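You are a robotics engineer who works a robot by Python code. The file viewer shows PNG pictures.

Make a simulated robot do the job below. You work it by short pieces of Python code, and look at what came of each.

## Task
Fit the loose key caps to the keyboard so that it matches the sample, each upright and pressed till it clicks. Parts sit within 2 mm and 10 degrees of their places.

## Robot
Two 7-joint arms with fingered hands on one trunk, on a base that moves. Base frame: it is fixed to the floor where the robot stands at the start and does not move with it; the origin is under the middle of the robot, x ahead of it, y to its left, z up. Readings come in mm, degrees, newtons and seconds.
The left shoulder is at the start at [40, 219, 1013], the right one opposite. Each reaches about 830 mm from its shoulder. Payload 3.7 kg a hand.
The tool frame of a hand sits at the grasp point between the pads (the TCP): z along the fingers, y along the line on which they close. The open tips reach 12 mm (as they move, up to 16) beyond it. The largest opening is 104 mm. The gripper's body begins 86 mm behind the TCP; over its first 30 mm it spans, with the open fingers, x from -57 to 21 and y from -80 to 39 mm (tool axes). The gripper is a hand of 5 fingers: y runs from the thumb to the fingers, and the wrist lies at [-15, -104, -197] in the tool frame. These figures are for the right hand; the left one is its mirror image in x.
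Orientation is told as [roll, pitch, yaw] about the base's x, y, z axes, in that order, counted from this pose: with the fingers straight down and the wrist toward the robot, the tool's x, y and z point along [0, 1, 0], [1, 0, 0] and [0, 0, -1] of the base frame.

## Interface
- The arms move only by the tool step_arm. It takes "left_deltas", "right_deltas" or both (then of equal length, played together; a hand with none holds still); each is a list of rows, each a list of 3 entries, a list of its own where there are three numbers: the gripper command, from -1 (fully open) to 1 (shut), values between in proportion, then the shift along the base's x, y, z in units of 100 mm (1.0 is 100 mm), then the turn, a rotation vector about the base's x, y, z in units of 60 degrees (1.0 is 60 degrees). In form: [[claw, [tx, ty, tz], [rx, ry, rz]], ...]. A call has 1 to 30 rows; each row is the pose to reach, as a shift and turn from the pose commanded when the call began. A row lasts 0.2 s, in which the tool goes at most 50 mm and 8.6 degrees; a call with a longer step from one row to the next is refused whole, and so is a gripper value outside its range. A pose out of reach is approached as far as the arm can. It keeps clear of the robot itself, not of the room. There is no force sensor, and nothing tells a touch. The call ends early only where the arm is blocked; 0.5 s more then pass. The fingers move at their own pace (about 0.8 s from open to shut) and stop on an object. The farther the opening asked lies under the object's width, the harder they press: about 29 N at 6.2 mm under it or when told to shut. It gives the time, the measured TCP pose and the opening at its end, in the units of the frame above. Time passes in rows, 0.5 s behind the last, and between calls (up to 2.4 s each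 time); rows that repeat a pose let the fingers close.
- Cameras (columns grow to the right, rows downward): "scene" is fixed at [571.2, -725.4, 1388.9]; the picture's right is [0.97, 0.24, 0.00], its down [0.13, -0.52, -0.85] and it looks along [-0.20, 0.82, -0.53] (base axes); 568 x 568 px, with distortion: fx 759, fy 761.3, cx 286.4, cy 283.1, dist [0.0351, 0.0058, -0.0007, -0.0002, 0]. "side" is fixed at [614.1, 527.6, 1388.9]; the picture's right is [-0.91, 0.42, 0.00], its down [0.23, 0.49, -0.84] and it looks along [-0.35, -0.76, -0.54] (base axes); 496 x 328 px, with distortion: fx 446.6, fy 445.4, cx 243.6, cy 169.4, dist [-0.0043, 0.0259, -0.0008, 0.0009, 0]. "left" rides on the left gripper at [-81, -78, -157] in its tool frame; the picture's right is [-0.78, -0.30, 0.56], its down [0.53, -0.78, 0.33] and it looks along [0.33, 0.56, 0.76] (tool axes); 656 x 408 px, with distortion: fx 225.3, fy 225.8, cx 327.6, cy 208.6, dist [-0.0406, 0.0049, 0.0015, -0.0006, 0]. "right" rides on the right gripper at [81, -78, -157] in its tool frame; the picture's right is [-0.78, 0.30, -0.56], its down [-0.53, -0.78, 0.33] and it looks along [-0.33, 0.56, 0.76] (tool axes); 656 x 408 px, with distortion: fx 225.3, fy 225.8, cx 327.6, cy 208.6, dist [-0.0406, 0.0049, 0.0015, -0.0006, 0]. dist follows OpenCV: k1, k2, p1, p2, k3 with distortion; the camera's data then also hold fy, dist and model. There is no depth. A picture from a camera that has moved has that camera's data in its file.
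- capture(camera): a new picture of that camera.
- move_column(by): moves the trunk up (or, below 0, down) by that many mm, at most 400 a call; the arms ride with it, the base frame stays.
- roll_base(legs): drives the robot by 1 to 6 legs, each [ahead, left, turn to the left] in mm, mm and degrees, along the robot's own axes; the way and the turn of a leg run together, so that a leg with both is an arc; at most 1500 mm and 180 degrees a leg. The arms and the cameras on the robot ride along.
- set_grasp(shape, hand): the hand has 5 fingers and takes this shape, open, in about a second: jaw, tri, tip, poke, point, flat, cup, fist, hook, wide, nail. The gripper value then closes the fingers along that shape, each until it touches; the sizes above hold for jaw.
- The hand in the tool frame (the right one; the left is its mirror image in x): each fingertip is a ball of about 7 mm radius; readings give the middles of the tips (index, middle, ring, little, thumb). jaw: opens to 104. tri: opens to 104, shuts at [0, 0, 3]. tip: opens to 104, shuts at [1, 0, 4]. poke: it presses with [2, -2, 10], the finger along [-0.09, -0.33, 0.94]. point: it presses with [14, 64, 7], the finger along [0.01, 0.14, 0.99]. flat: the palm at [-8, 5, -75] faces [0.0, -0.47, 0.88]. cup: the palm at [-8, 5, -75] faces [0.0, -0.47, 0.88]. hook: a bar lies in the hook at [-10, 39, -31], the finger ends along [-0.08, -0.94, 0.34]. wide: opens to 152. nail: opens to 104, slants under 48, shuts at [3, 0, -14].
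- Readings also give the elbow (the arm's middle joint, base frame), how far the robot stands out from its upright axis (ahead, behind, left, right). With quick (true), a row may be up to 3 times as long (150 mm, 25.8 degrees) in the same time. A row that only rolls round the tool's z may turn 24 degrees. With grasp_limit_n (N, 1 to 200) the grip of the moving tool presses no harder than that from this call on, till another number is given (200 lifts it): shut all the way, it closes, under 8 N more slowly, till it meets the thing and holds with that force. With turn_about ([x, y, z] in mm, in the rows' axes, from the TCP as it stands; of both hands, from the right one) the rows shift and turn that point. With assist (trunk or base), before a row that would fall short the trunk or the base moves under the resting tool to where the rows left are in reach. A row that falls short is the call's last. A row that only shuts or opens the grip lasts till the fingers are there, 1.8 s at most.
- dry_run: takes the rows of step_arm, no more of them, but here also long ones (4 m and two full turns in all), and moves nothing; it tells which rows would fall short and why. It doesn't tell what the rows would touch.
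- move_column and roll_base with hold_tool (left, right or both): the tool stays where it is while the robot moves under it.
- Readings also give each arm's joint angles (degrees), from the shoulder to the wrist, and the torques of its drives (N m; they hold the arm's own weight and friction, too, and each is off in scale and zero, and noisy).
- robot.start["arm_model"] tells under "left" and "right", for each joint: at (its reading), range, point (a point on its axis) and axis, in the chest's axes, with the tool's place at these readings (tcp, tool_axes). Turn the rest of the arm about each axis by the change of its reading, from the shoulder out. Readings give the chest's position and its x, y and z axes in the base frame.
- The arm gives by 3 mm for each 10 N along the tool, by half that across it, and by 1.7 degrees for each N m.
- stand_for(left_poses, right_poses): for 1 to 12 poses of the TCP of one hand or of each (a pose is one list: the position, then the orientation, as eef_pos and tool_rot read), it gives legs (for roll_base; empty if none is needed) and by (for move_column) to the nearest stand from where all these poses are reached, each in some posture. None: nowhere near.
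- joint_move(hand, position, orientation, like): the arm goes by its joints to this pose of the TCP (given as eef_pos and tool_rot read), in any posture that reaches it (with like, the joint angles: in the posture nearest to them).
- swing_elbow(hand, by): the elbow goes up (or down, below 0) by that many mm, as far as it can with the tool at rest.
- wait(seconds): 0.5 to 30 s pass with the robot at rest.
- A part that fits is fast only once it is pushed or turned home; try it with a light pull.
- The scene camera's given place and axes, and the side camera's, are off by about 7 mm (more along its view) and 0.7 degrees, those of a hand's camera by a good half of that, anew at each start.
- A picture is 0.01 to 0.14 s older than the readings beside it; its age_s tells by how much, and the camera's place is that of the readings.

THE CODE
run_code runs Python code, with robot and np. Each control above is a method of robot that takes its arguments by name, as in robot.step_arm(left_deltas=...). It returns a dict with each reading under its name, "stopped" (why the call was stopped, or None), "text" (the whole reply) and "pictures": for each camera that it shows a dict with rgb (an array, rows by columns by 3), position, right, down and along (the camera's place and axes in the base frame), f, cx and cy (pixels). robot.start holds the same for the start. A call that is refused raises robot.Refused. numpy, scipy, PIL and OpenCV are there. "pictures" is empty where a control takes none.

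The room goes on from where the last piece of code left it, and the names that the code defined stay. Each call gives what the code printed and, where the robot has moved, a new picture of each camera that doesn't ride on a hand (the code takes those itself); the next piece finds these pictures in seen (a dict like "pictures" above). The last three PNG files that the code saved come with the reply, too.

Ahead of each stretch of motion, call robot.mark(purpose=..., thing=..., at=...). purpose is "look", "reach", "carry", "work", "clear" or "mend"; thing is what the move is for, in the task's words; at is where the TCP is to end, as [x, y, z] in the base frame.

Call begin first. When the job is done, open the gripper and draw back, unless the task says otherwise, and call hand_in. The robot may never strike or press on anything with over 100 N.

Request:
begin()

```text
The code runs in /workdir/runs/start0.
time_s: 0.0
left_eef_pos: [580.8, 100.4, 1109.2]
left_tool_rot: [0.1, 0.1, 0.0]
left_width: 103.7
left_shape: jaw
left_fingertips: [[-6.5, 58.2, 2.8], [11.5, 58.5, 3.9], [28.5, 59.9, -0.4], [43.3, 56.8, -18.6], [0.2, -58.6, 2.7]]
left_joint angles: [104.8, 13.8, -51.3, 65.5, 55.0, -108.1, 38.4]
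left_joint torques: [10.9, 0.2, 4.29, 0.81, -0.5, 1.06, -0.1]
left_elbow: [340.8, 281.9, 1104.0]
right_eef_pos: [470.0, -280.6, 1114.7]
right_tool_rot: [0.0, 0.1, 0.0]
right_width: 103.7
right_shape: jaw
right_fingertips: [[6.2, 57.9, 2.8], [-11.6, 59.1, 4.5], [-28.0, 59.1, 0.0], [-42.5, 57.0, -18.8], [0.2, -58.7, 2.2]]
right_joint angles: [104.7, 47.1, -48.2, 93.3, -105.0, 115.0, -142.7]
right_joint torques: [12.03, -1.76, 4.28, -0.57, -0.48, -0.55, -0.01]
right_elbow: [256.9, -441.0, 1085.5]
trunk travel left (down, up): [-250.0, 221.0]
robot x, y, heading: [-3.5, -1.0, -0.1]
stands out: [657.0, 418.0, 358.0, 521.0]
chest position: [1.9, -1.5, 1011.9]
chest axes: [[1.0, 0.0, -0.002], [0.0, 1.0, 0.001], [0.002, -0.001, 1.0]]
at 0 s; pictures: scene, side
```

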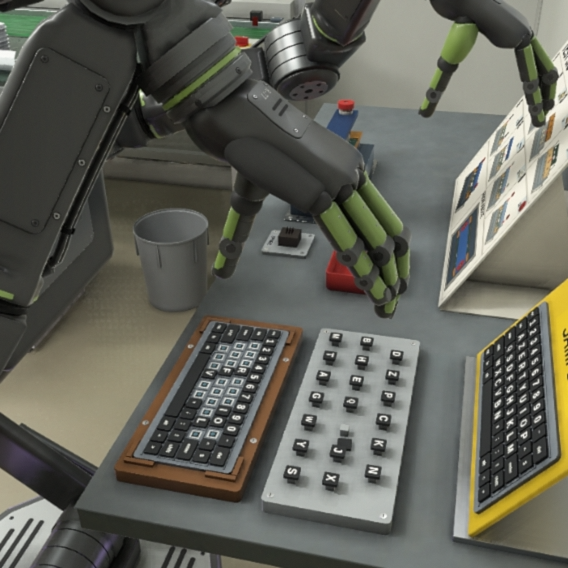

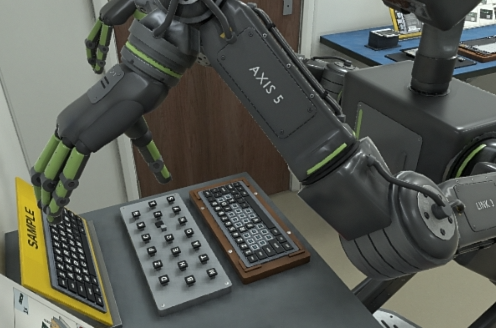

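```python
from PIL import Image
import cv2
print(robot.start.keys())
for k,v in robot.start.items():
    if k not in('pictures','text'): print(k, v)
P={}
for c in ['scene','side','left','right']:
    r=robot.capture(camera=c)
    p=r['pictures'][c]; P[c]=p
    print(c,{k:v for k,v in p.items() if k!='rgb'})
def save(p,name,s=2,box=None):
    im=p['rgb'] if isinstance(p,dict) else p
    if box: im=im[box[1]:box[3],box[0]:box[2]]
    Image.fromarray(cv2.resize(np.ascontiguousarray(im),None,fx=s,fy=s,interpolation=cv2.INTER_CUBIC)).save(name)
save(P['scene'],'a.png',3,(100,280,568,568)); save(P['left'],'b.png'); save(P['right'],'c.png')
```

```text
dict_keys(['stopped', 'text', 'time_s', 'left_eef_pos', 'left_tool_rot', 'left_width', 'left_shape', 'left_fingertips', 'left_joint angles', 'left_joint torques', 'left_elbow', 'right_eef_pos', 'right_tool_rot', 'right_width', 'right_shape', 'right_fingertips', 'right_joint angles', 'right_joint torques', 'right_elbow', 'trunk travel left (down, up)', 'robot x, y, heading', 'stands out', 'chest position', 'chest axes', 'pictures', 'arm_model'])
stopped None
time_s 0.0
left_eef_pos [580.8, 100.4, 1109.2]
left_tool_rot [0.1, 0.1, 0.0]
left_width 103.7
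left_shape jaw
left_fingertips [[-6.5, 58.2, 2.8], [11.5, 58.5, 3.9], [28.5, 59.9, -0.4], [43.3, 56.8, -18.6], [0.2, -58.6, 2.7]]
left_joint angles [104.8, 13.8, -51.3, 65.5, 55.0, -108.1, 38.4]
left_joint torques [10.9, 0.2, 4.29, 0.81, -0.5, 1.06, -0.1]
left_elbow [340.8, 281.9, 1104.0]
right_eef_pos [470.0, -280.6, 1114.7]
right_tool_rot [0.0, 0.1, 0.0]
right_width 103.7
right_shape jaw
right_fingertips [[6.2, 57.9, 2.8], [-11.6, 59.1, 4.5], [-28.0, 59.1, 0.0], [-42.5, 57.0, -18.8], [0.2, -58.7, 2.2]]
right_joint angles [104.7, 47.1, -48.2, 93.3, -105.0, 115.0, -142.7]
right_joint torques [12.03, -1.76, 4.28, -0.57, -0.48, -0.55, -0.01]
right_elbow [256.9, -441.0, 1085.5]
trunk travel left (down, up) [-250.0, 221.0]
robot x, y, heading [-3.5, -1.0, -0.1]
stands out [657.0, 418.0, 358.0, 521.0]
chest position [1.9, -1.5, 1011.9]
chest axes [[1.0, 0.0, -0.002], [0.0, 1.0, 0.001], [0.002, -0.001, 1.0]]
arm_model {'left': {'at': [104.85, 13.77, -51.27, 65.49, 54.99, -108.12, 38.43], 'range': [[-66.0, 170.0], [-23.0, 147.0], [-147.0, 147.0], [2.0, 144.0], [-164.0, 164.0], [-115.0, 115.0], [-172.0, 172.0]], 'point': [[38.0, 151.6, 0.5], [38.0, 220.2, 0.4], [127.3, 242.8, 24.3], [336.0, 280.6, 93.0], [390.9, 235.9, 157.6], [471.6, 118.4, 296.6], [504.8, 118.4, 252.7]], 'axis': [[0.0, -1.0, 0.001], [-0.2582, 0.001, 0.9661], [-0.9383, -0.2382, -0.2506], [0.3453, -0.6083, -0.7146], [-0.4054, 0.5901, -0.6982], [-0.4952, -0.7837, -0.3749], [-0.6042, 0.0006, 0.7968]], 'slides': [False, False, False, False, False, False, False], 'tcp': [576.6, 103.3, 99.6], 'tool_axes': [[-0.0001, 1.0, -0.0008], [1.0, 0.0001, 0.003], [0.003, -0.0008, -1.0]]}, 'right': {'at': [104.73, 47.14, -48.21, 93.33, -105.0, 115.04, -142.73], 'range': [[-66.0, 170.0], [-23.0, 147.0], [-147.0, 147.0], [2.0, 144.0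], [-164.0, 164.0], [-115.0, 115.0], [-172.0, 172.0]], 'point': [[38.0, -149.6, 0.8], [38.0, -218.1, 0.9], [100.5, -287.9, 17.5], [253.7, -440.4, 72.1], [297.1, -403.0, 148.8], [360.6, -293.5, 302.6], [393.8, -293.6, 258.7]], 'axis': [[0.0, -1.0, 0.001], [0.2561, -0.001, -0.9666], [0.6575, -0.7328, 0.175], [-0.6632, -0.4527, 0.596], [0.3187, 0.5497, 0.7722], [-0.4825, 0.7953, -0.367], [0.6043, -0.0011, -0.7968]], 'slides': [False, False, False, False, False, False, False], 'tcp': [465.6, -278.8, 105.6], 'tool_axes': [[0.0001, 1.0, -0.0013], [1.0, -0.0001, 0.0031], [0.0031, -0.0013, -1.0]]}}
scene {'position': array([ 571.2, -725.4, 1388.9]), 'right': array([0.9712, 0.2384, 0.    ]), 'down': array([ 0.1268, -0.5166, -0.8468]), 'along': array([-0.2019,  0.8224, -0.5319]), 'f': 759.0, 'cx': 286.4, 'cy': 283.1, 'fy': 761.3, 'dist': array([ 0.0351,  0.0058, -0.0007, -0.0002,  0.    ]), 'model': 'radial', 'age_s': 0.066}
side {'position': array([ 614.1,  527.6, 1388.9]), 'right': array([-0.907,  0.421,  0.   ]), 'down': array([ 0.227 ,  0.4889, -0.8423]), 'along': array([-0.3546, -0.764 , -0.539 ]), 'f': 446.6, 'cx': 243.6, 'cy': 169.4, 'fy': 445.4, 'dist': array([-0.0043,  0.0259, -0.0008,  0.0009,  0.    ]), 'model': 'radial', 'age_s': 0.102}
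left {'position': array([ 503.2,   20.1, 1265.7]), 'right': array([-0.2962, -0.7756, -0.5574]), 'down': array([-0.7767,  0.5352, -0.332 ]), 'along': array([ 0.5558,  0.3346, -0.7609]), 'f': 225.3, 'cx': 327.6, 'cy': 208.6, 'fy': 225.8, 'dist': array([-0.0406,  0.0049,  0.0015, -0.0006,  0.    ]), 'model': 'radial', 'age_s': 0.046}
right {'position': array([ 392.6, -199.6, 1273.1]), 'right': array([ 0.2984, -0.7768,  0.5545]), 'down': array([-0.7772, -0.535 , -0.3313]), 'along': array([ 0.5539, -0.332 , -0.7635]), 'f': 225.3, 'cx': 327.6, 'cy': 208.6, 'fy': 225.8, 'dist': array([-0.0406,  0.0049,  0.0015, -0.0006,  0.    ]), 'model': 'radial', 'age_s': 0.028}
at 0 s; pictures: a.png, b.png, c.png
```

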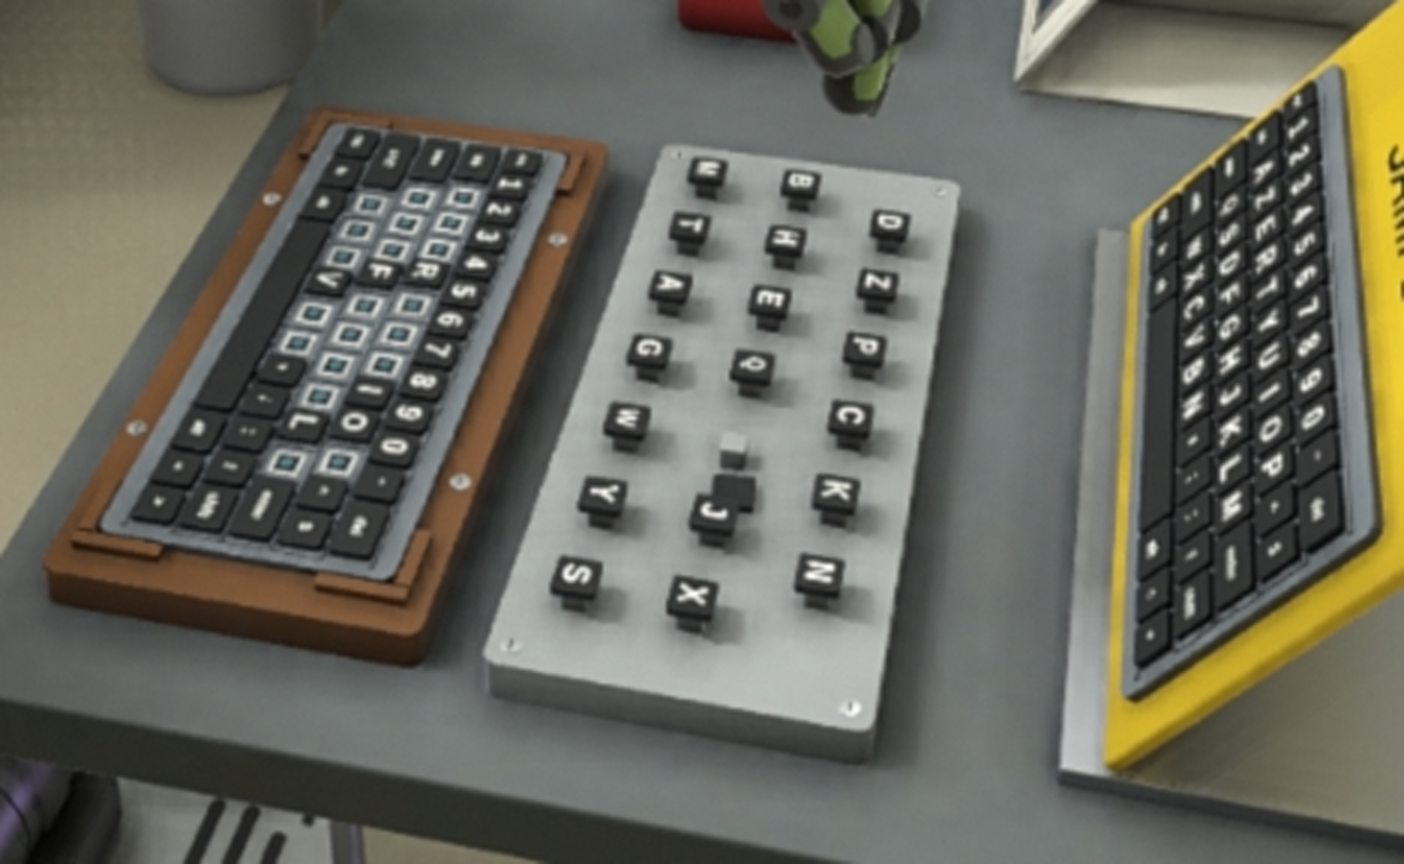

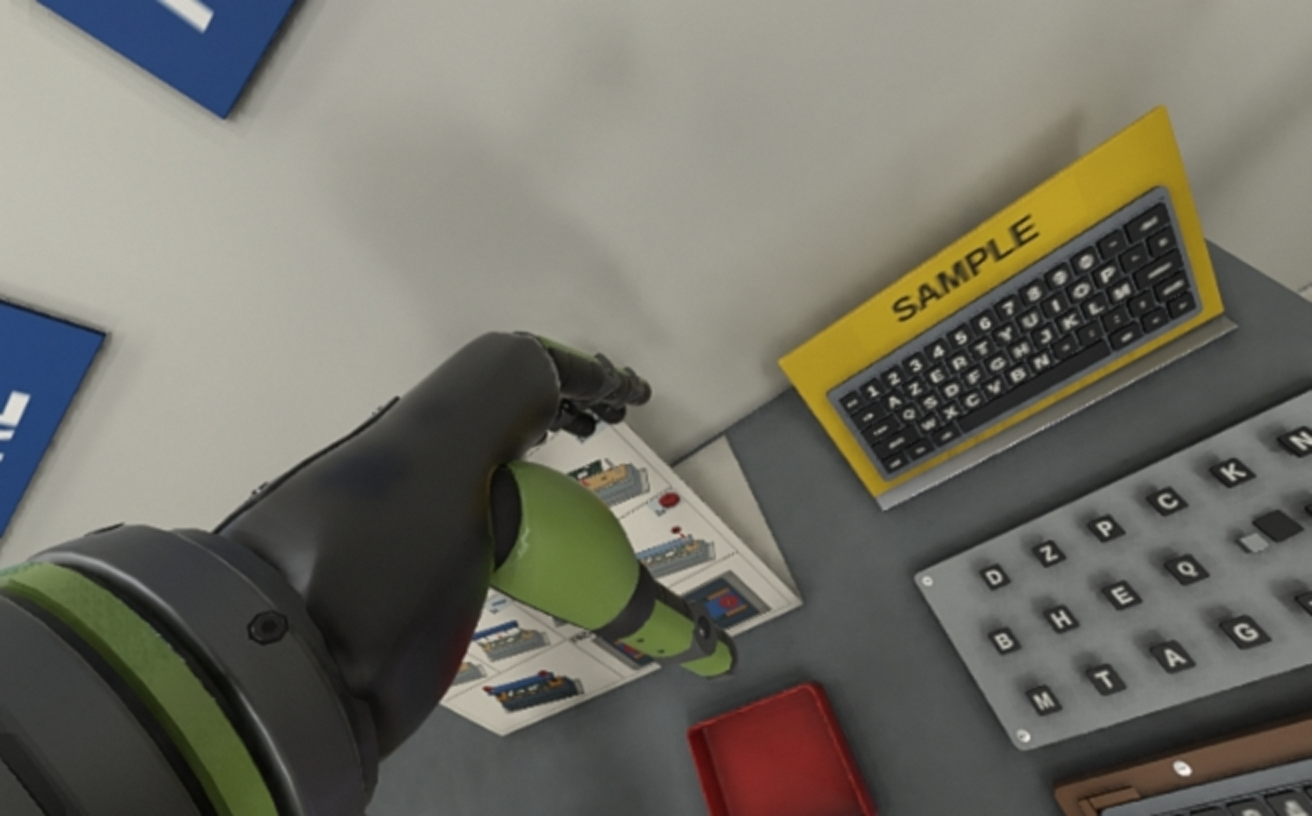

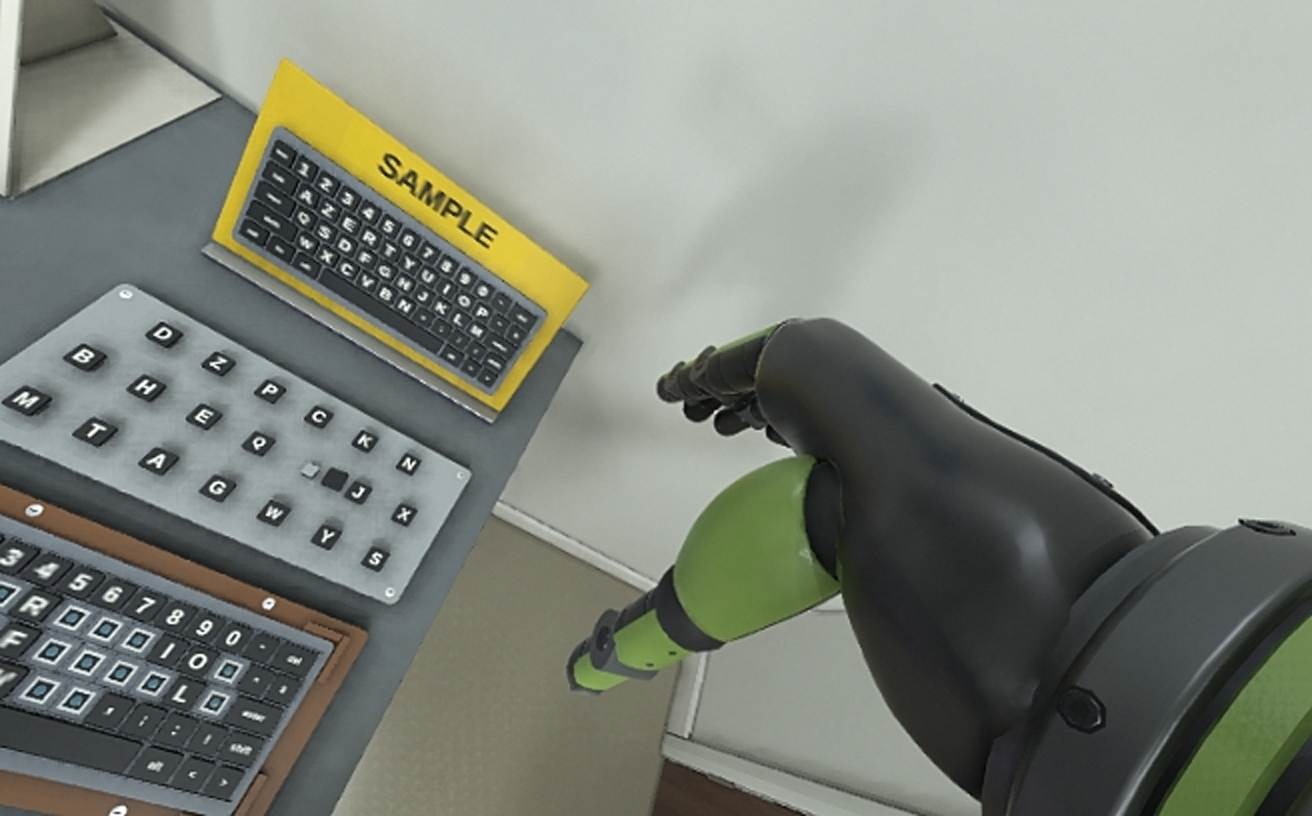

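```python
save(P['scene'],'a.png',12,(310,400,390,480)); save(P['right'],'b.png',10,(120,200,220,280)); save(P['side'],'c.png',6,(100,160,320,328))
```

```text
at 0 s; pictures: a.png, b.png, c.png
```

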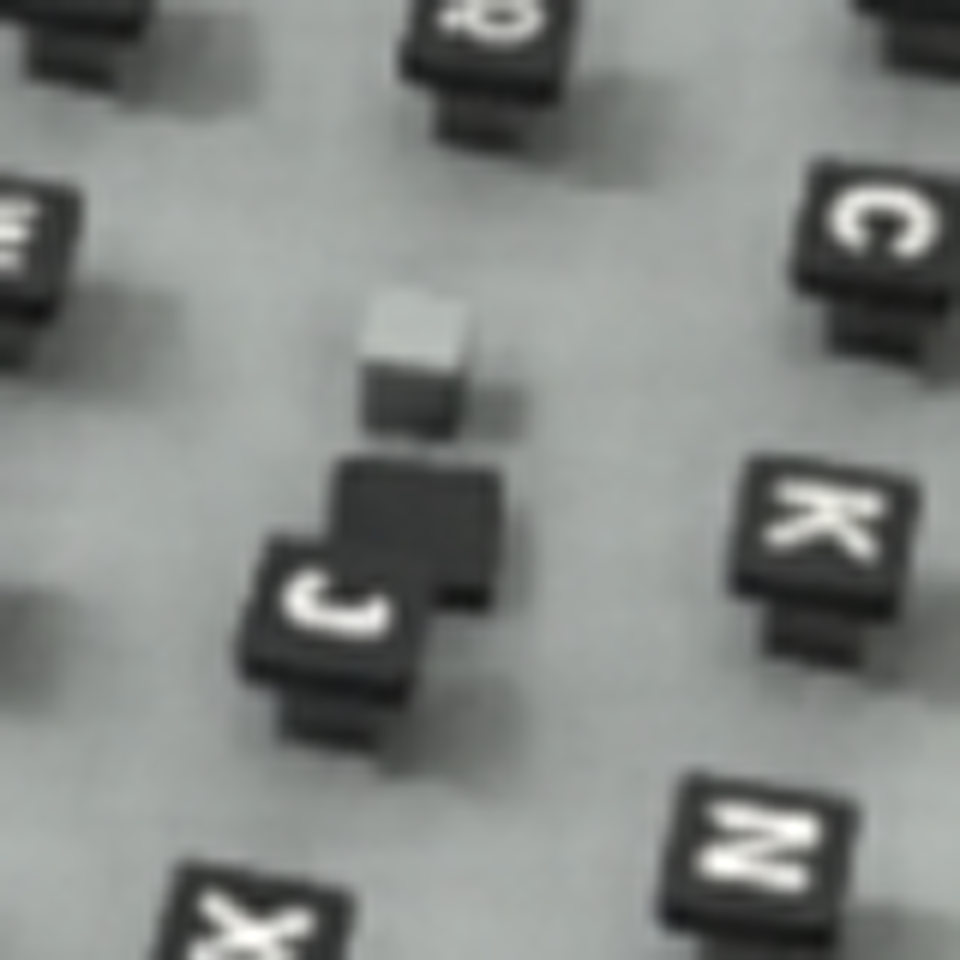

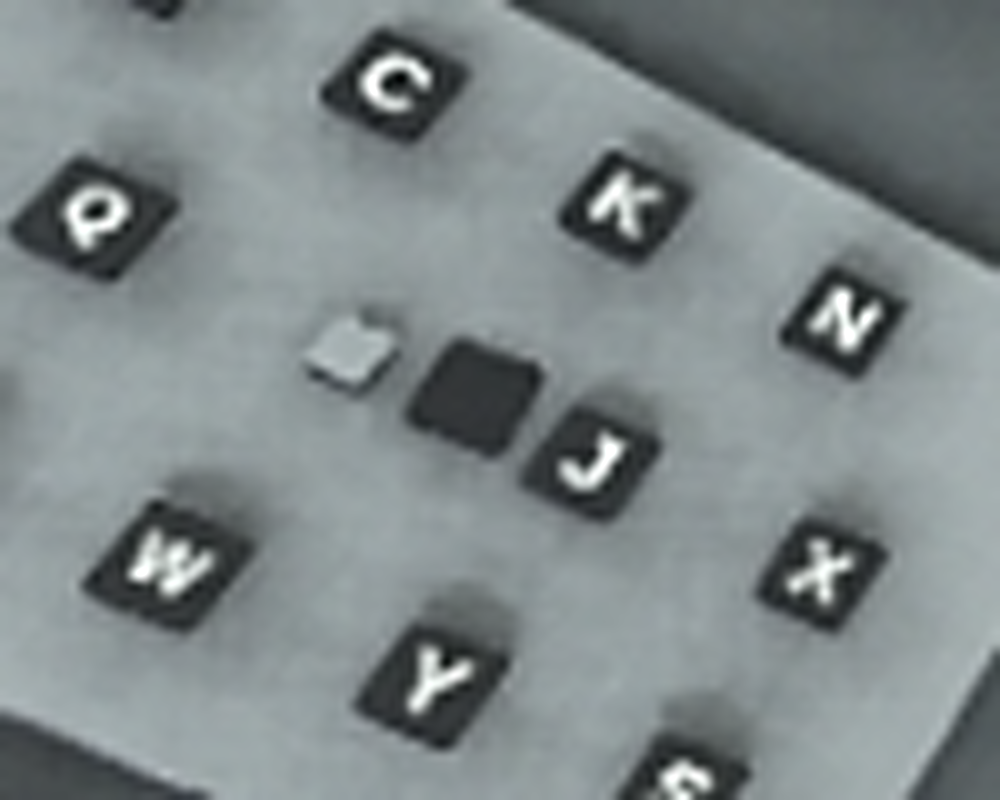

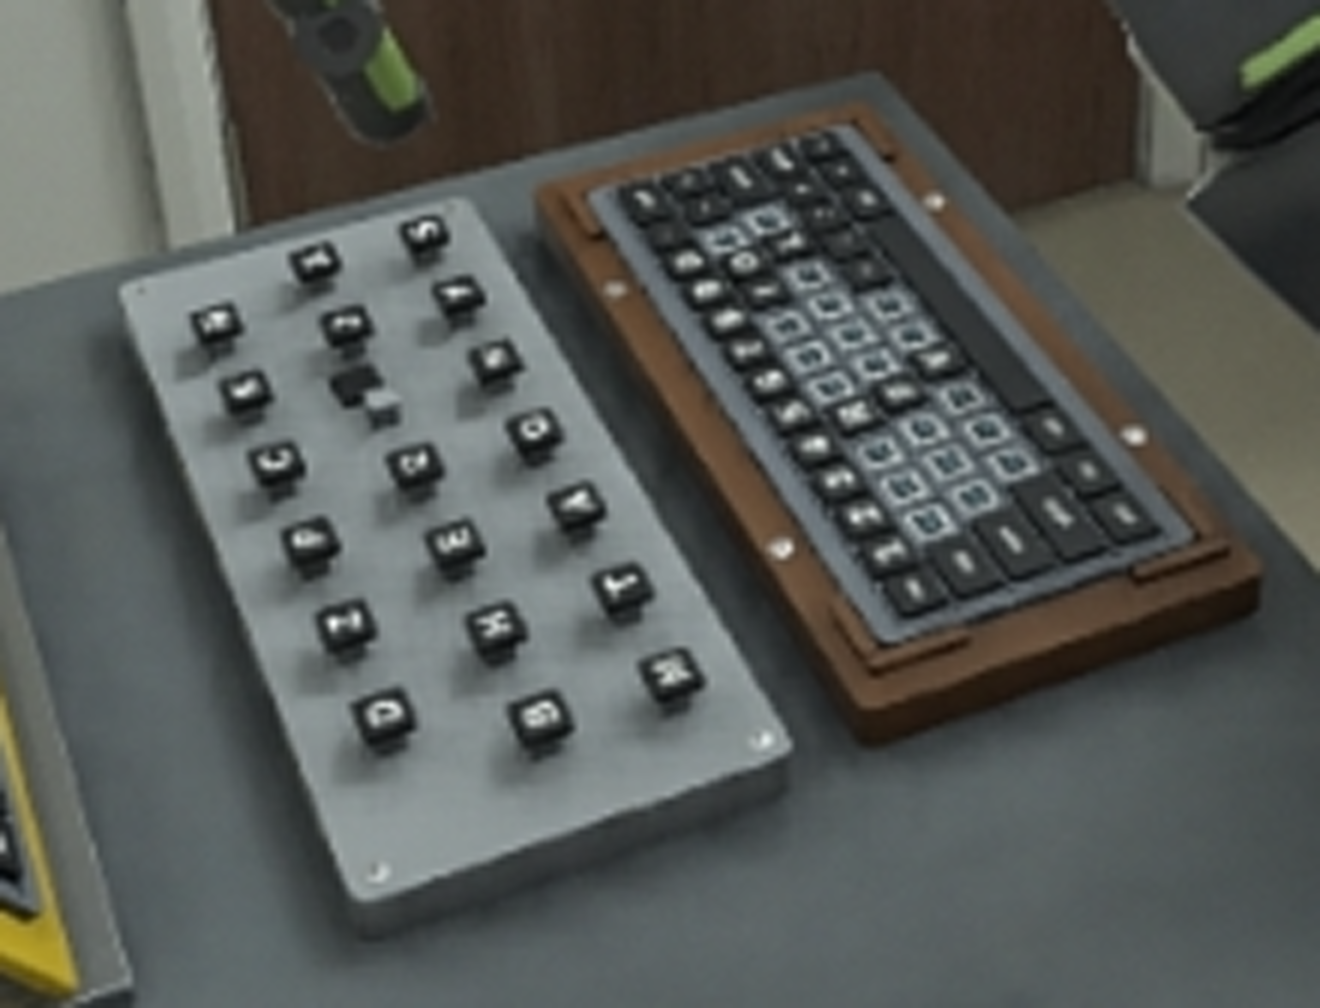

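```python
from scipy.spatial.transform import Rotation as Rot
from scipy.optimize import least_squares
import pickle
np.set_printoptions(precision=2,suppress=True,linewidth=150)
def camR(p):
    M=np.array([p['right'],p['down'],p['along']],float); U,_,V=np.linalg.svd(M); return U@V
def Kof(p): return np.array([[p['f'],0,p['cx']],[0,p['fy'],p['cy']],[0,0,1.]])
def proj(p,X):
    X=np.atleast_2d(np.array(X,float)); c=(X-p['position'])@camR(p).T
    x=c[:,0]/c[:,2]; y=c[:,1]/c[:,2]; k1,k2,p1,p2,k3=p['dist']; r2=x*x+y*y
    f=1+k1*r2+k2*r2*r2+k3*r2**3
    xd=x*f+2*p1*x*y+p2*(r2+2*x*x); yd=y*f+p1*(r2+2*y*y)+2*p2*x*y
    return np.c_[p['f']*xd+p['cx'],p['fy']*yd+p['cy']]
def ray(p,uv):
    uv=np.atleast_2d(np.array(uv,float))
    n=cv2.undistortPointsIter(uv.reshape(-1,1,2),Kof(p),np.array(p['dist'],float),None,None,(3,100,1e-10)).reshape(-1,2)
    d=np.c_[n,np.ones(len(n))]@camR(p); return d/np.linalg.norm(d,axis=1)[:,None]
def onz(p,uv,z):
    d=ray(p,uv); return p['position']+d*((z-p['position'][2])/d[:,2])[:,None]
def tri(obs):
    A=np.zeros((3,3));b=np.zeros(3)
    for p,uv in obs:
        d=ray(p,uv)[0]; M=np.eye(3)-np.outer(d,d); A+=M; b+=M@p['position']
    X=np.linalg.solve(A,b); return X,[np.round(proj(p,X)[0]-uv,1) for p,uv in obs]
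def unz(uv,s,o=(0,0)): return (np.array(uv,float)+0.5)/s-0.5+np.array(o)
sc=dict(M=(708,172),B=(801,183),D=(890,224),T=(690,228),H=(786,241),Z=(878,286),A=(670,288),E=(770,300),P=(864,349),G=(649,352),Q=(752,367),C=(851,416),W=(627,420),K=(835,493),Y=(603,495),J=(714,513),N=(819,573),S=(577,574),X=(692,595))
ri=dict(M=(26,400),B=(85,356),D=(163,334),T=(96,431),H=(147,387),Z=(218,363),A=(158,460),E=(204,416),P=(269,390),G=(217,487),Q=(259,443),C=(319,416),W=(274,513),K=(365,441),Y=(327,537),J=(358,492),N=(409,464),S=(376,558),X=(404,514))
si=dict(M=(671,673),B=(541,715),D=(384,714),T=(623,587),H=(496,624),Z=(346,624),A=(577,505),E=(455,543),P=(310,541),G=(535,430),Q=(415,463),C=(277,462),W=(496,360),K=(246,391),Y=(459,295),J=(346,325),N=(218,322),S=(424,233),X=(315,261))
le=dict(M=(1043,700),B=(1004,641),D=(994,577),T=(1105,680),H=(1061,619),Z=(1048,553),A=(1173,657),E=(1121,595),P=(1105,528),G=(1246,632),Q=(1186,568),C=(1167,501),K=(1232,472))
for k in sc:
    o=[(P['scene'],unz(sc[k],3,(100,280))),(P['right'],unz(ri[k],2)),(P['side'],unz(si[k],6,(100,160)))]
    if k in le:o.append((P['left'],unz(le[k],2)))
    print(k,*tri(o))
```

```text
M [440.44  21.98 843.49] [array([-7.5, -5.5]), array([15.9, -0.6]), array([-1.1,  1.3]), array([-3.8,  2.5])]
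B [478.87  22.09 844.12] [array([-7.4, -5.2]), array([13.2,  0.5]), array([-1.4,  1.3]), array([-3.7,  2.2])]
D [517.3    3.38 843.74] [array([-7.5, -4.9]), array([11.2,  0.7]), array([-1.3,  1.3]), array([-3.7,  2.3])]
T [440.56 -16.26 842.87] [array([-7.7, -5.3]), array([12.8, -0.9]), array([-1.2,  1.2]), array([-4.3,  2.1])]
H [479.04 -16.52 843.66] [array([-7.6, -5.3]), array([11.4,  0.1]), array([-1.4,  1.3]), array([-4. ,  2.2])]
Z [517.63 -35.27 843.06] [array([-7.6, -5.2]), array([9.9, 0.5]), array([-1.5,  1.2]), array([-4. ,  2.5])]
A [440.59 -54.82 843.  ] [array([-7.7, -5.5]), array([11.5, -1.2]), array([-1.1,  1.1]), array([-5.1,  2.2])]
E [479.18 -54.38 843.32] [array([-7.6, -4.8]), array([ 9.8, -0.6]), array([-1.4,  1. ]), array([-4.5,  2.5])]
P [517.74 -73.34 843.09] [array([-7.3, -5. ]), array([8.6, 0.3]), array([-1.4,  1. ]), array([-4.5,  2.7])]
G [440.71 -93.21 842.89] [array([-7.8, -5.4]), array([10. , -1.4]), array([-1.1,  0.9]), array([-6.1,  2.3])]
Q [479.54 -93.43 843.23] [array([-7.4, -4.9]), array([ 8.6, -0.8]), array([-1.3,  1. ]), array([-4.6,  2.8])]
C [ 517.93 -112.03  843.57] [array([-7.8, -4.5]), array([ 7. , -0.2]), array([-1.6,  0.8]), array([-5.2,  2.5])]
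W [ 440.71 -128.65  840.53] [array([-7.7, -5.1]), array([ 6. , -2.6]), array([-0.5,  2.5])]
K [ 517.99 -150.71  842.61] [array([-7.8, -4.3]), array([ 6.2, -0.4]), array([-1.5,  0.7]), array([-5.6,  2.7])]
Y [ 440.91 -167.65  840.06] [array([-8. , -4.5]), array([ 4.9, -2.8]), array([-0.6,  2.3])]
J [ 479.73 -166.98  840.35] [array([-7.5, -4.7]), array([ 4.6, -1.9]), array([-0.7,  2.5])]
N [ 518.23 -186.47  840.61] [array([-7.7, -4.3]), array([ 3.5, -1.2]), array([-1.2,  2.4])]
S [ 441.34 -206.01  840.52] [array([-7.9, -4.1]), array([ 3.9, -2.7]), array([-0.7,  2. ])]
X [ 479.91 -205.84  840.49] [array([-7.6, -4.2]), array([ 3.6, -1.9]), array([-0.9,  2.2])]
at 0 s; pictures: none, as the robot has not moved
```

```python
save(P['scene'],'a.png',7,(110,310,310,510)); save(P['right'],'b.png',7,(0,235,200,408)); save(P['side'],'c.png',9,(180,165,320,290))
```

```text
at 0 s; pictures: a.png, b.png, c.png
```

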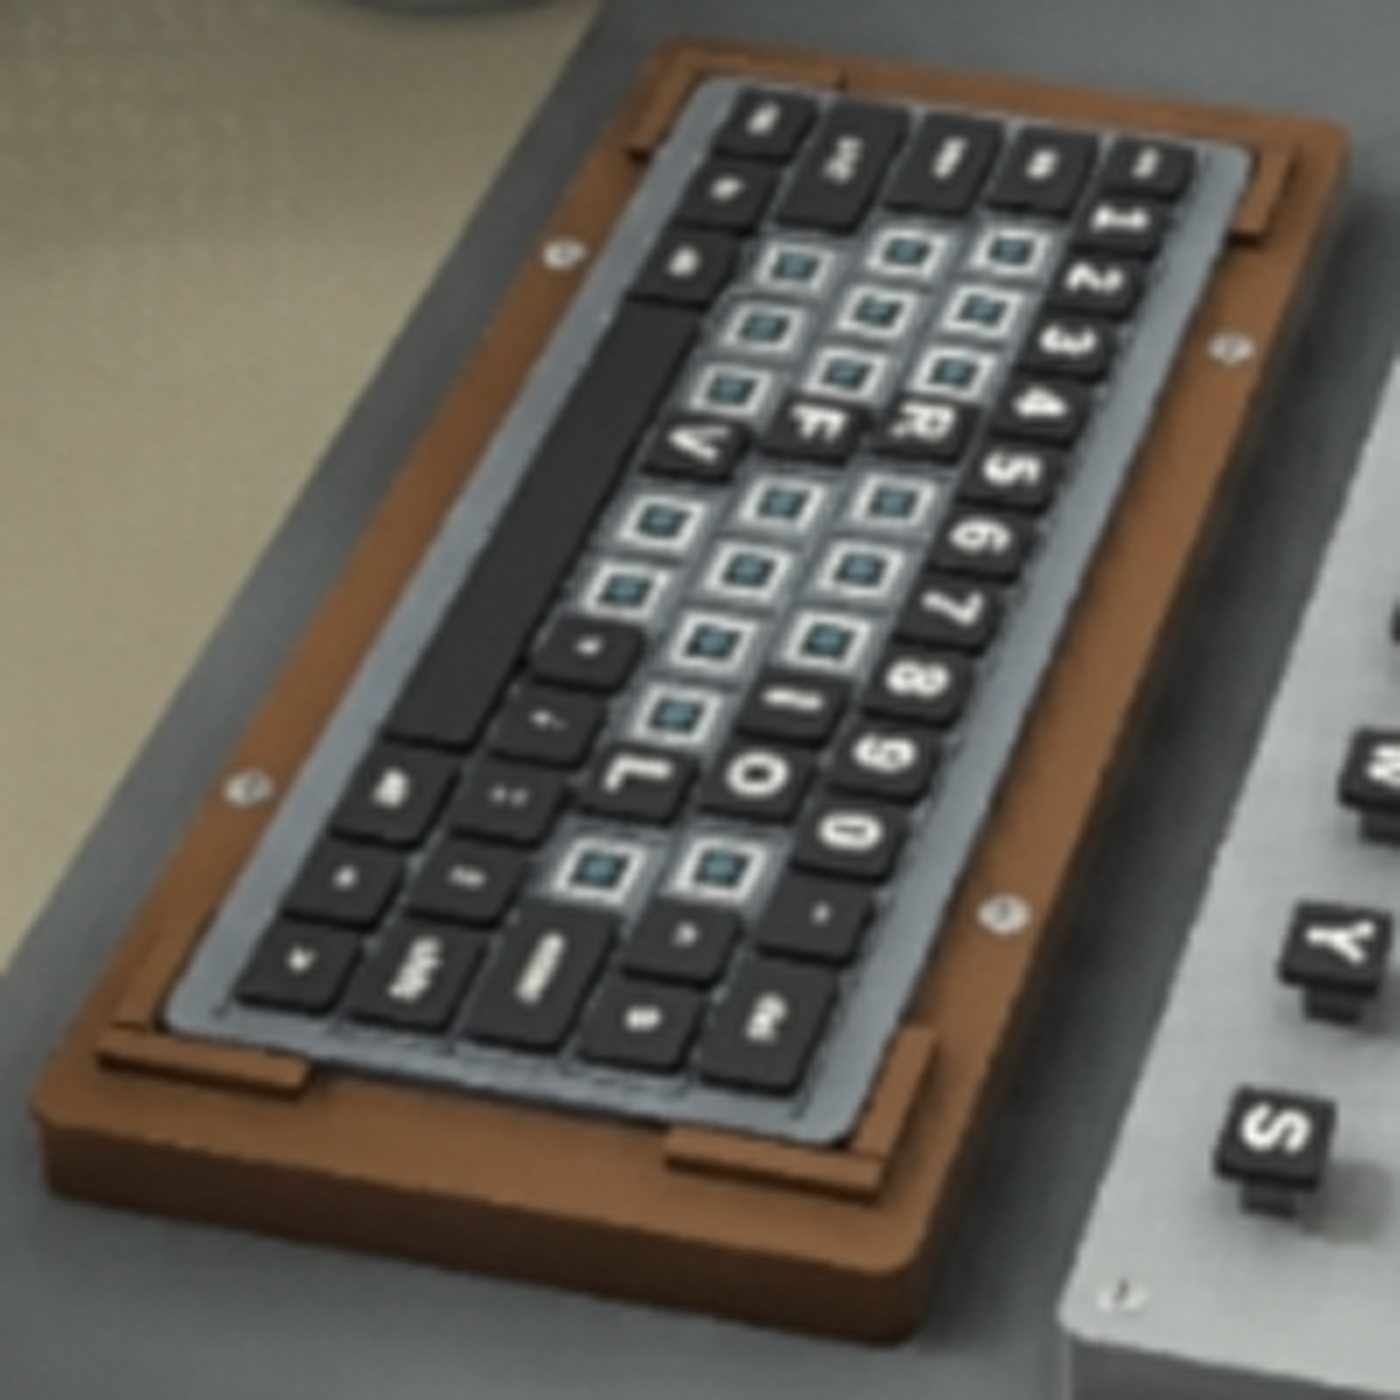

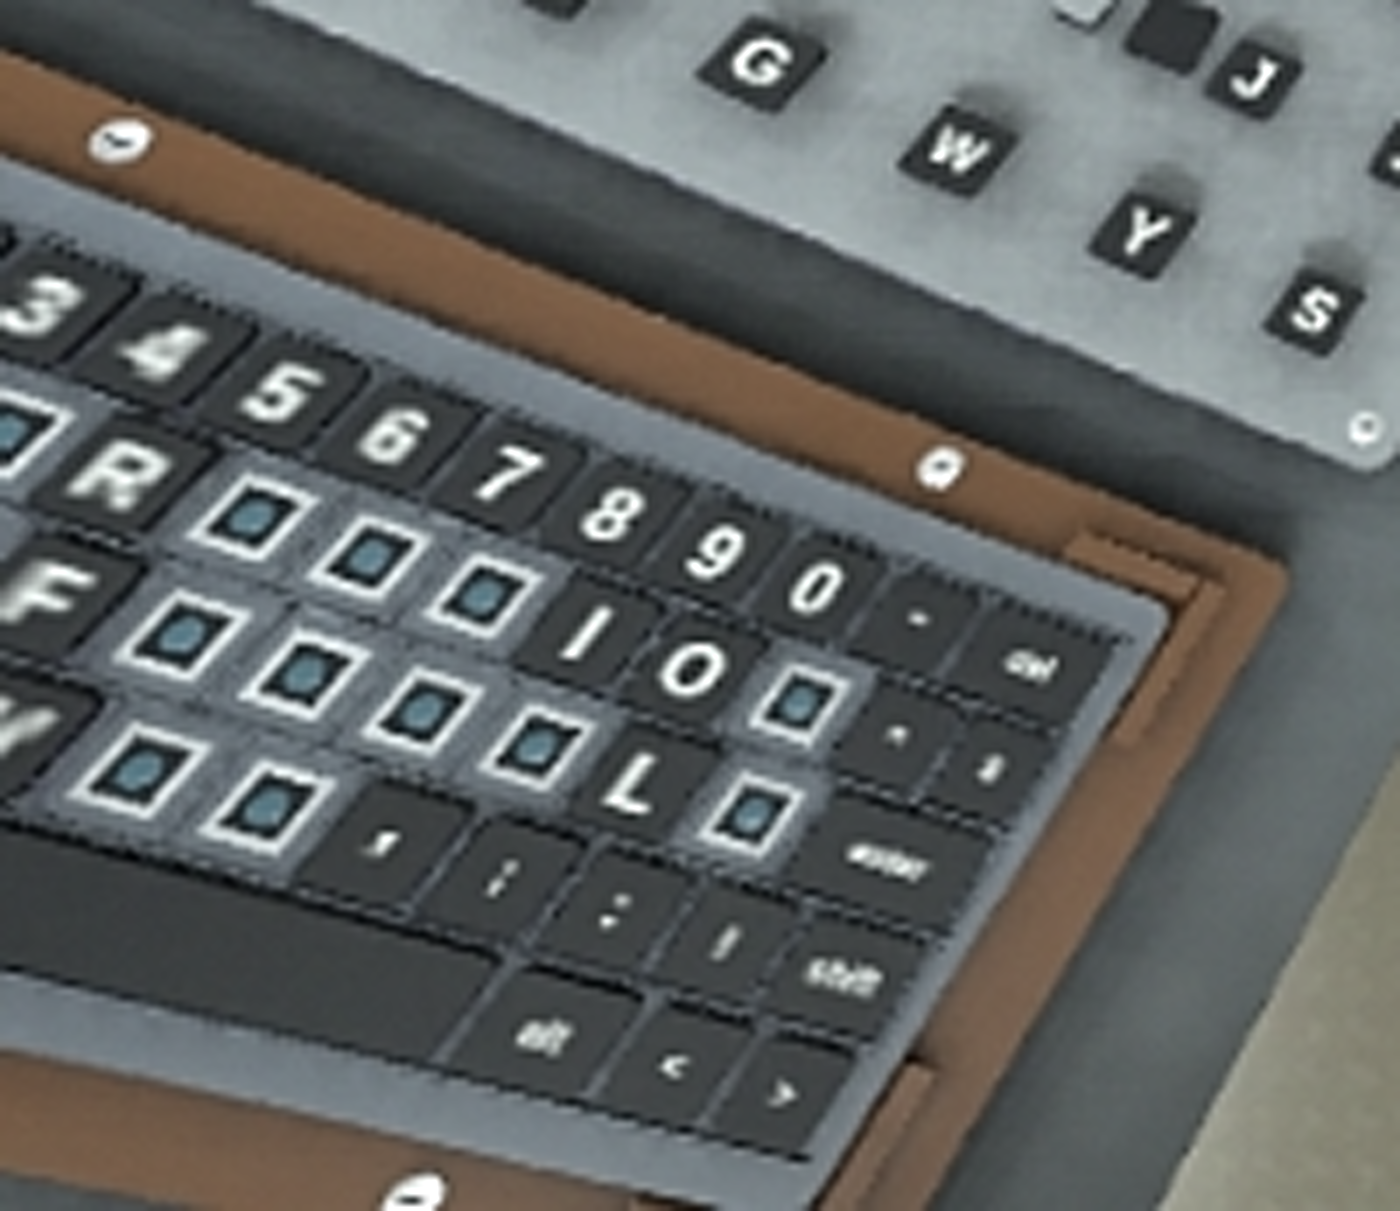

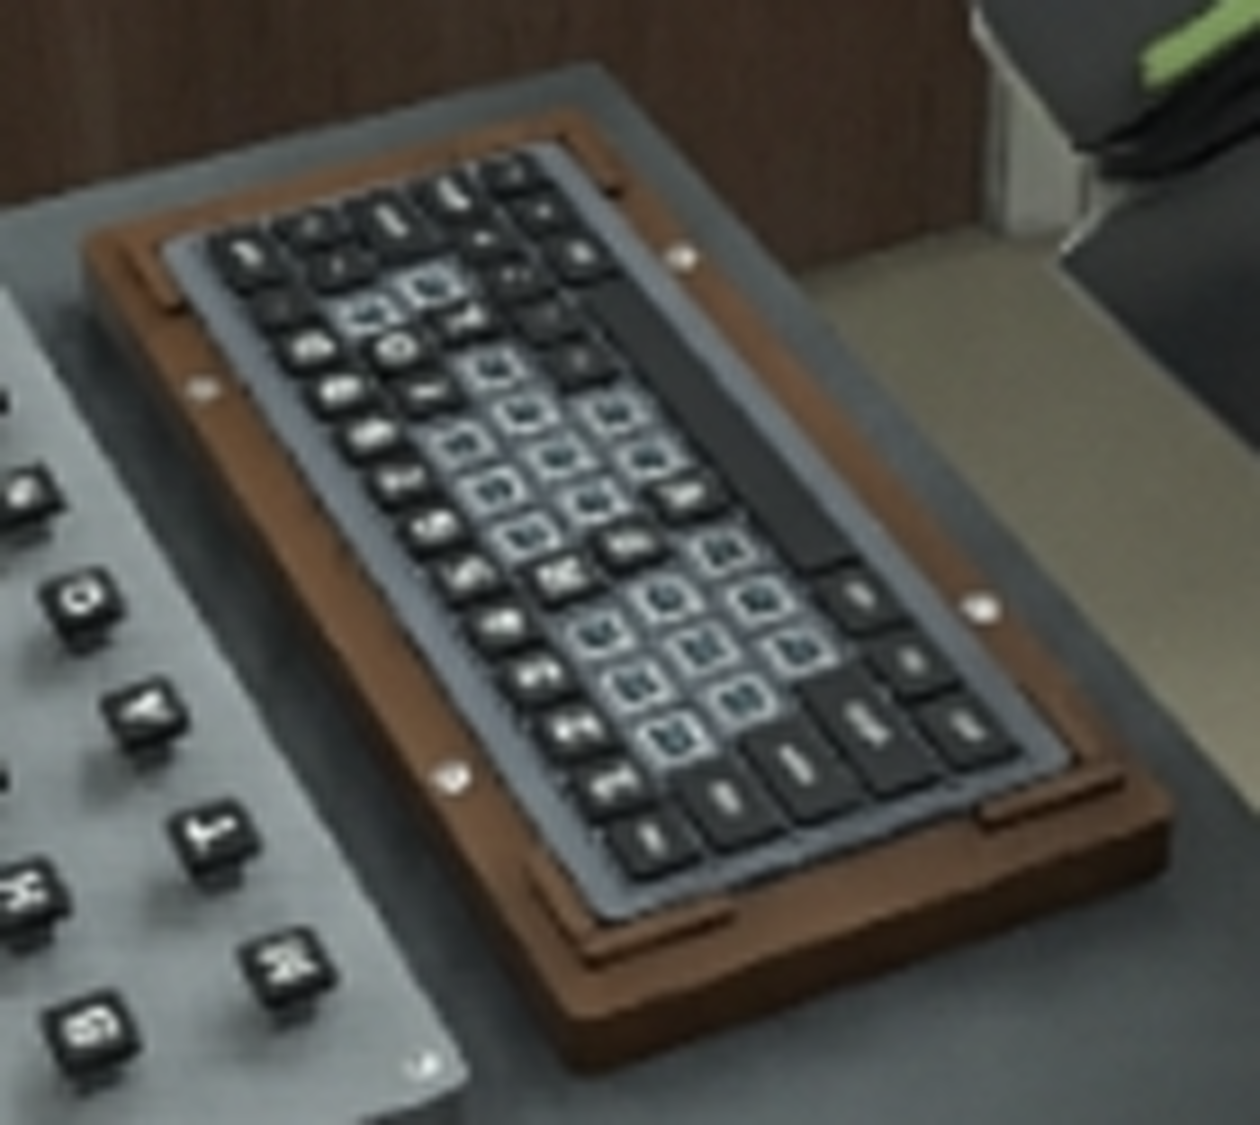

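```python
ks=dict(A=(1013,250),Z=(983,311),E=(954,373),T=(893,502),Y=(860,570),U=(828,641),P=(719,869),Q=(906,252),S=(875,312),D=(844,375),G=(781,504),H=(747,572),J=(712,643),K=(675,715),M=(599,871),W=(795,267),X=(762,328),C=(730,392),B=(661,522),N=(625,591))
kr=dict(T=(251,517),Y=(369,558),U=(482,597),P=(801,706),G=(183,636),H=(305,675),J=(424,712),K=(538,747),M=(753,816),B=(139,773),N=(268,809))
kd=dict(A=(672,738),Z=(634,685),E=(597,634),T=(527,535),Y=(493,488),U=(461,442),P=(367,313),Q=(741,699),S=(702,648),D=(663,598),G=(591,501),H=(557,455),J=(523,412),K=(491,369),M=(429,286),W=(798,650),X=(759,600),C=(721,551),B=(648,457),N=(612,412))
obs=[] # (view, name, uv)
for k in sc:
    obs+=[('scene','t'+k,unz(sc[k],3,(100,280))),('right','t'+k,unz(ri[k],2)),('side','t'+k,unz(si[k],6,(100,160)))]
    if k in le: obs.append(('left','t'+k,unz(le[k],2)))
for k in ks: obs+=[('scene','k'+k,unz(ks[k],7,(110,310))),('side','k'+k,unz(kd[k],9,(180,165)))]
for k in kr: obs.append(('right','k'+k,unz(kr[k],7,(0,235))))
for n,a,b,c in [('s1',(1231,349),(121,141),(451,777)),('s2',(1003,915),(940,468),(203,388)),('s3',(248,788),(415,1197),(681,257)),('s4',(563,253),None,(981,608)),
  ('c7',(953,607),(507,472),(400,480)),('c8',(917,679),(610,513),(371,434)),('c0',(850,832),(817,588),(313,347)),('cO',(758,776),(692,670),(395,349)),('cI',(792,702),(585,633),(427,392)),('c6',(979,538),(392,436),(432,526)),('calt',(391,790),(543,1036),(583,253))]:
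    obs.append(('scene',n,unz(a,7,(110,310)))); obs.append(('side',n,unz(c,9,(180,165))))
    if b and n!='s1': obs.append(('right',n,unz(b,7,(0,235))))
obs+=[('scene','p1',unz((680,155),3,(100,280))),('side','p1',unz((762,740),6,(100,160))),('left','p1',unz((1024,736),2)),
('scene','p2',unz((941,191),3,(100,280))),('side','p2',unz((377,871),6,(100,160))),('left','p2',unz((928,580),2)),('right','p2',unz((125,294),2)),
('scene','p3',unz((850,708),3,(100,280))),('right','p3',unz((461,475),2)),('scene','p4',unz((511,645),3,(100,280))),('right','p4',unz((390,592),2)),('left','s1',unz((1183,768),2))]
names=sorted({o[1] for o in obs}); cams=['scene','side','left','right']
X0=np.array([tri([(P[c],uv) for c,n,uv in obs if n==k])[0] for k in names])
def adj(p,d):
    q=dict(p); R=camR(p)@Rot.from_rotvec(np.radians(d[3:])).as_matrix().T
    q['position']=p['position']+d[:3]; q['right'],q['down'],q['along']=R; return q
sg={'scene':[5,5,5,.5,.5,.5],'side':[5,5,5,.5,.5,.5],'left':[2.5]*3+[.3]*3,'right':[2.5]*3+[.3]*3}
def res(x):
    r=[]; X=x[24:].reshape(-1,3)
    for i,c in enumerate(cams):
        q=adj(P[c],x[6*i:6*i+6]); o=[(names.index(n),uv) for cc,n,uv in obs if cc==c]
        r.append(((proj(q,X[[a for a,b in o]])-np.array([b for a,b in o]))/0.3).ravel()); r.append(x[6*i:6*i+6]/sg[c])
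    return np.concatenate(r)
s=least_squares(res,np.r_[np.zeros(24),X0.ravel()])
print(s.x[:24].reshape(4,6), np.sqrt(np.mean(s.fun**2)))
PT=dict(zip(names,s.x[24:].reshape(-1,3)))
for k,v in PT.items(): print(k,v)
Q={c:adj(P[c],s.x[6*i:6*i+6]) for i,c in enumerate(cams)}
```

```text
[[-1.83  3.5   5.94  0.14  0.78  0.31]
 [-0.09  0.67  2.16 -0.33  0.01 -0.06]
 [-2.38  1.83  3.22  0.3   0.25  0.15]
 [ 2.86 -2.87 -5.25 -0.28 -0.34 -0.41]] 0.4995404138834611
c0 [ 361.23 -159.88  847.57]
c6 [360.74 -89.68 847.39]
c7 [ 361.55 -107.13  847.54]
c8 [ 361.04 -124.5   847.47]
cI [ 343.56 -133.61  847.1 ]
cO [ 343.77 -151.17  847.44]
calt [ 290.81 -166.93  847.61]
kA [343.38 -11.16 844.92]
kB [308.21 -94.82 844.83]
kC [308.08 -59.59 844.51]
kD [325.52 -51.08 844.62]
kE [343.28 -46.36 844.68]
kG [325.92 -86.13 844.93]
kH [ 325.92 -103.57  844.98]
kJ [ 326.05 -121.09  844.85]
kK [ 326.16 -138.59  845.02]
kM [ 326.24 -173.66  844.9 ]
kN [ 308.4  -112.46  844.97]
kP [ 343.61 -169.47  845.21]
kQ [325.45 -15.83 844.82]
kS [325.37 -33.33 844.71]
kT [343.4  -81.39 844.89]
kU [ 343.48 -116.5   844.98]
kW [308.01 -24.3  844.78]
kX [307.9  -41.9  844.65]
kY [343.39 -99.03 844.99]
kZ [343.21 -28.87 844.74]
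p1 [421.3   43.25 840.16]
p2 [529.73  43.21 839.99]
p3 [ 530.94 -230.99  840.15]
p4 [ 422.55 -231.07  840.18]
s1 [385.84 -24.32 840.5 ]
s2 [ 386.06 -164.39  840.59]
s3 [ 266.37 -164.98  840.94]
s4 [264.96 -24.1  840.48]
tA [437.85 -56.12 850.83]
tB [475.9   20.02 851.43]
tC [ 514.3  -112.72  851.82]
tD [513.85   1.58 851.12]
tE [476.13 -55.71 851.25]
tG [437.91 -94.19 851.05]
tH [476.02 -18.22 851.16]
tJ [ 476.54 -169.89  851.41]
tK [ 514.3  -150.82  851.  ]
tM [437.79  20.17 850.77]
tN [ 514.45 -189.01  851.8 ]
tP [514.12 -74.43 850.86]
tQ [476.47 -94.17 851.16]
tS [ 438.86 -208.07  852.24]
tT [437.98 -18.01 850.47]
tW [ 438.31 -132.31  851.32]
tX [ 476.66 -207.94  851.95]
tY [ 438.53 -170.51  851.44]
tZ [514.13 -36.71 850.58]
at 0 s; pictures: none, as the robot has not moved
```

```python
def rect(p,x0,x1,y0,y1,z,s=10,grid=0):
    # picture: up = +x, right = -y
    xs=np.arange(x1,x0,-1/s); ys=np.arange(y1,y0,-1/s)
    YY,XX=np.meshgrid(ys,xs); uv=proj(p,np.c_[XX.ravel(),YY.ravel(),np.full(XX.size,z)]).astype(np.float32)
    im=cv2.remap(np.ascontiguousarray(p['rgb']),uv[:,0].reshape(XX.shape),uv[:,1].reshape(XX.shape),cv2.INTER_CUBIC)
    if grid:
        for x in np.arange(np.ceil(x0/grid)*grid,x1,grid):
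            v=int(round((x1-x)*s)); cv2.line(im,(0,v),(8,v),(255,0,0),1); cv2.putText(im,str(int(x)),(10,v+4),0,0.4,(255,255,0),1)
        for y in np.arange(np.ceil(y0/grid)*grid,y1,grid):
            u=int(round((y1-y)*s)); cv2.line(im,(u,0),(u,8),(255,0,0),1); cv2.putText(im,str(int(y)),(u-14,20),0,0.4,(255,255,0),1)
    return im
def sv(im,n): Image.fromarray(im).save(n)
sv(np.vstack([rect(Q[c],460,495,-185,-80,851.3,12,10) for c in ['scene','right','side']]),'a.png')
sv(np.vstack([rect(Q[c],295,372,-185,-60,847.5,8,10) for c in ['scene','right']]),'b.png')
r0=robot.start
for tgt in [(343,-11,850),(308,-24,850),(326,-173,850),(514,0,850),(514,-190,850),(438,-208,850)]:
    d=(np.array(tgt)-r0['right_eef_pos'])/100
    print(tgt,robot.dry_run(right_deltas=[[0,list(d),[0,0,0]]])['text'])
print(robot.stand_for(right_poses=[[343,-11,850,0,0,0],[308,-24,850,0,0,0],[308,-24,890,0,0,0],[326,-173,850,0,0,0],[514,0,850,0,0,0],[514,-190,850,0,0,0]])['text'])
```

```text
(343, -11, 850) every row is in reach
right fingertips at the last pose, as now bent (base frame): [[400.0, -4.0, 849.0], [401.0, -21.0, 848.0], [401.0, -38.0, 852.0], [399.0, -53.0, 871.0], [283.0, -10.0, 850.0]]
(308, -24, 850) every row is in reach
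right fingertips at the last pose, as now bent (base frame): [[365.0, -17.0, 849.0], [366.0, -34.0, 848.0], [366.0, -51.0, 852.0], [364.0, -66.0, 871.0], [248.0, -23.0, 850.0]]
(326, -173, 850) right hand would fall short: row 1 (row 1: joint 4 at its end (1 is at the shoulder); short by 65.0 mm and 0.0 degrees; the last pose is in reach with the trunk moved by -100.0 mm; with assist the robot looks for a place from which the rows are in reach)
right fingertips at the last pose, as now bent (base frame): [[383.0, -166.0, 849.0], [384.0, -183.0, 848.0], [384.0, -200.0, 852.0], [382.0, -215.0, 871.0], [266.0, -172.0, 850.0]]
(514, 0, 850) every row is in reach
right fingertips at the last pose, as now bent (base frame): [[571.0, 7.0, 849.0], [572.0, -10.0, 848.0], [572.0, -27.0, 852.0], [570.0, -42.0, 871.0], [454.0, 1.0, 850.0]]
(514, -190, 850) every row is in reach
right fingertips at the last pose, as now bent (base frame): [[571.0, -183.0, 849.0], [572.0, -200.0, 848.0], [572.0, -217.0, 852.0], [570.0, -232.0, 871.0], [454.0, -189.0, 850.0]]
(438, -208, 850) every row is in reach
right fingertips at the last pose, as now bent (base frame): [[495.0, -201.0, 849.0], [496.0, -218.0, 848.0], [496.0, -235.0, 852.0], [494.0, -250.0, 871.0], [378.0, -207.0, 850.0]]
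legs: []
by: -100.0
at 0 s; pictures: scene, side, a.png, b.png
```

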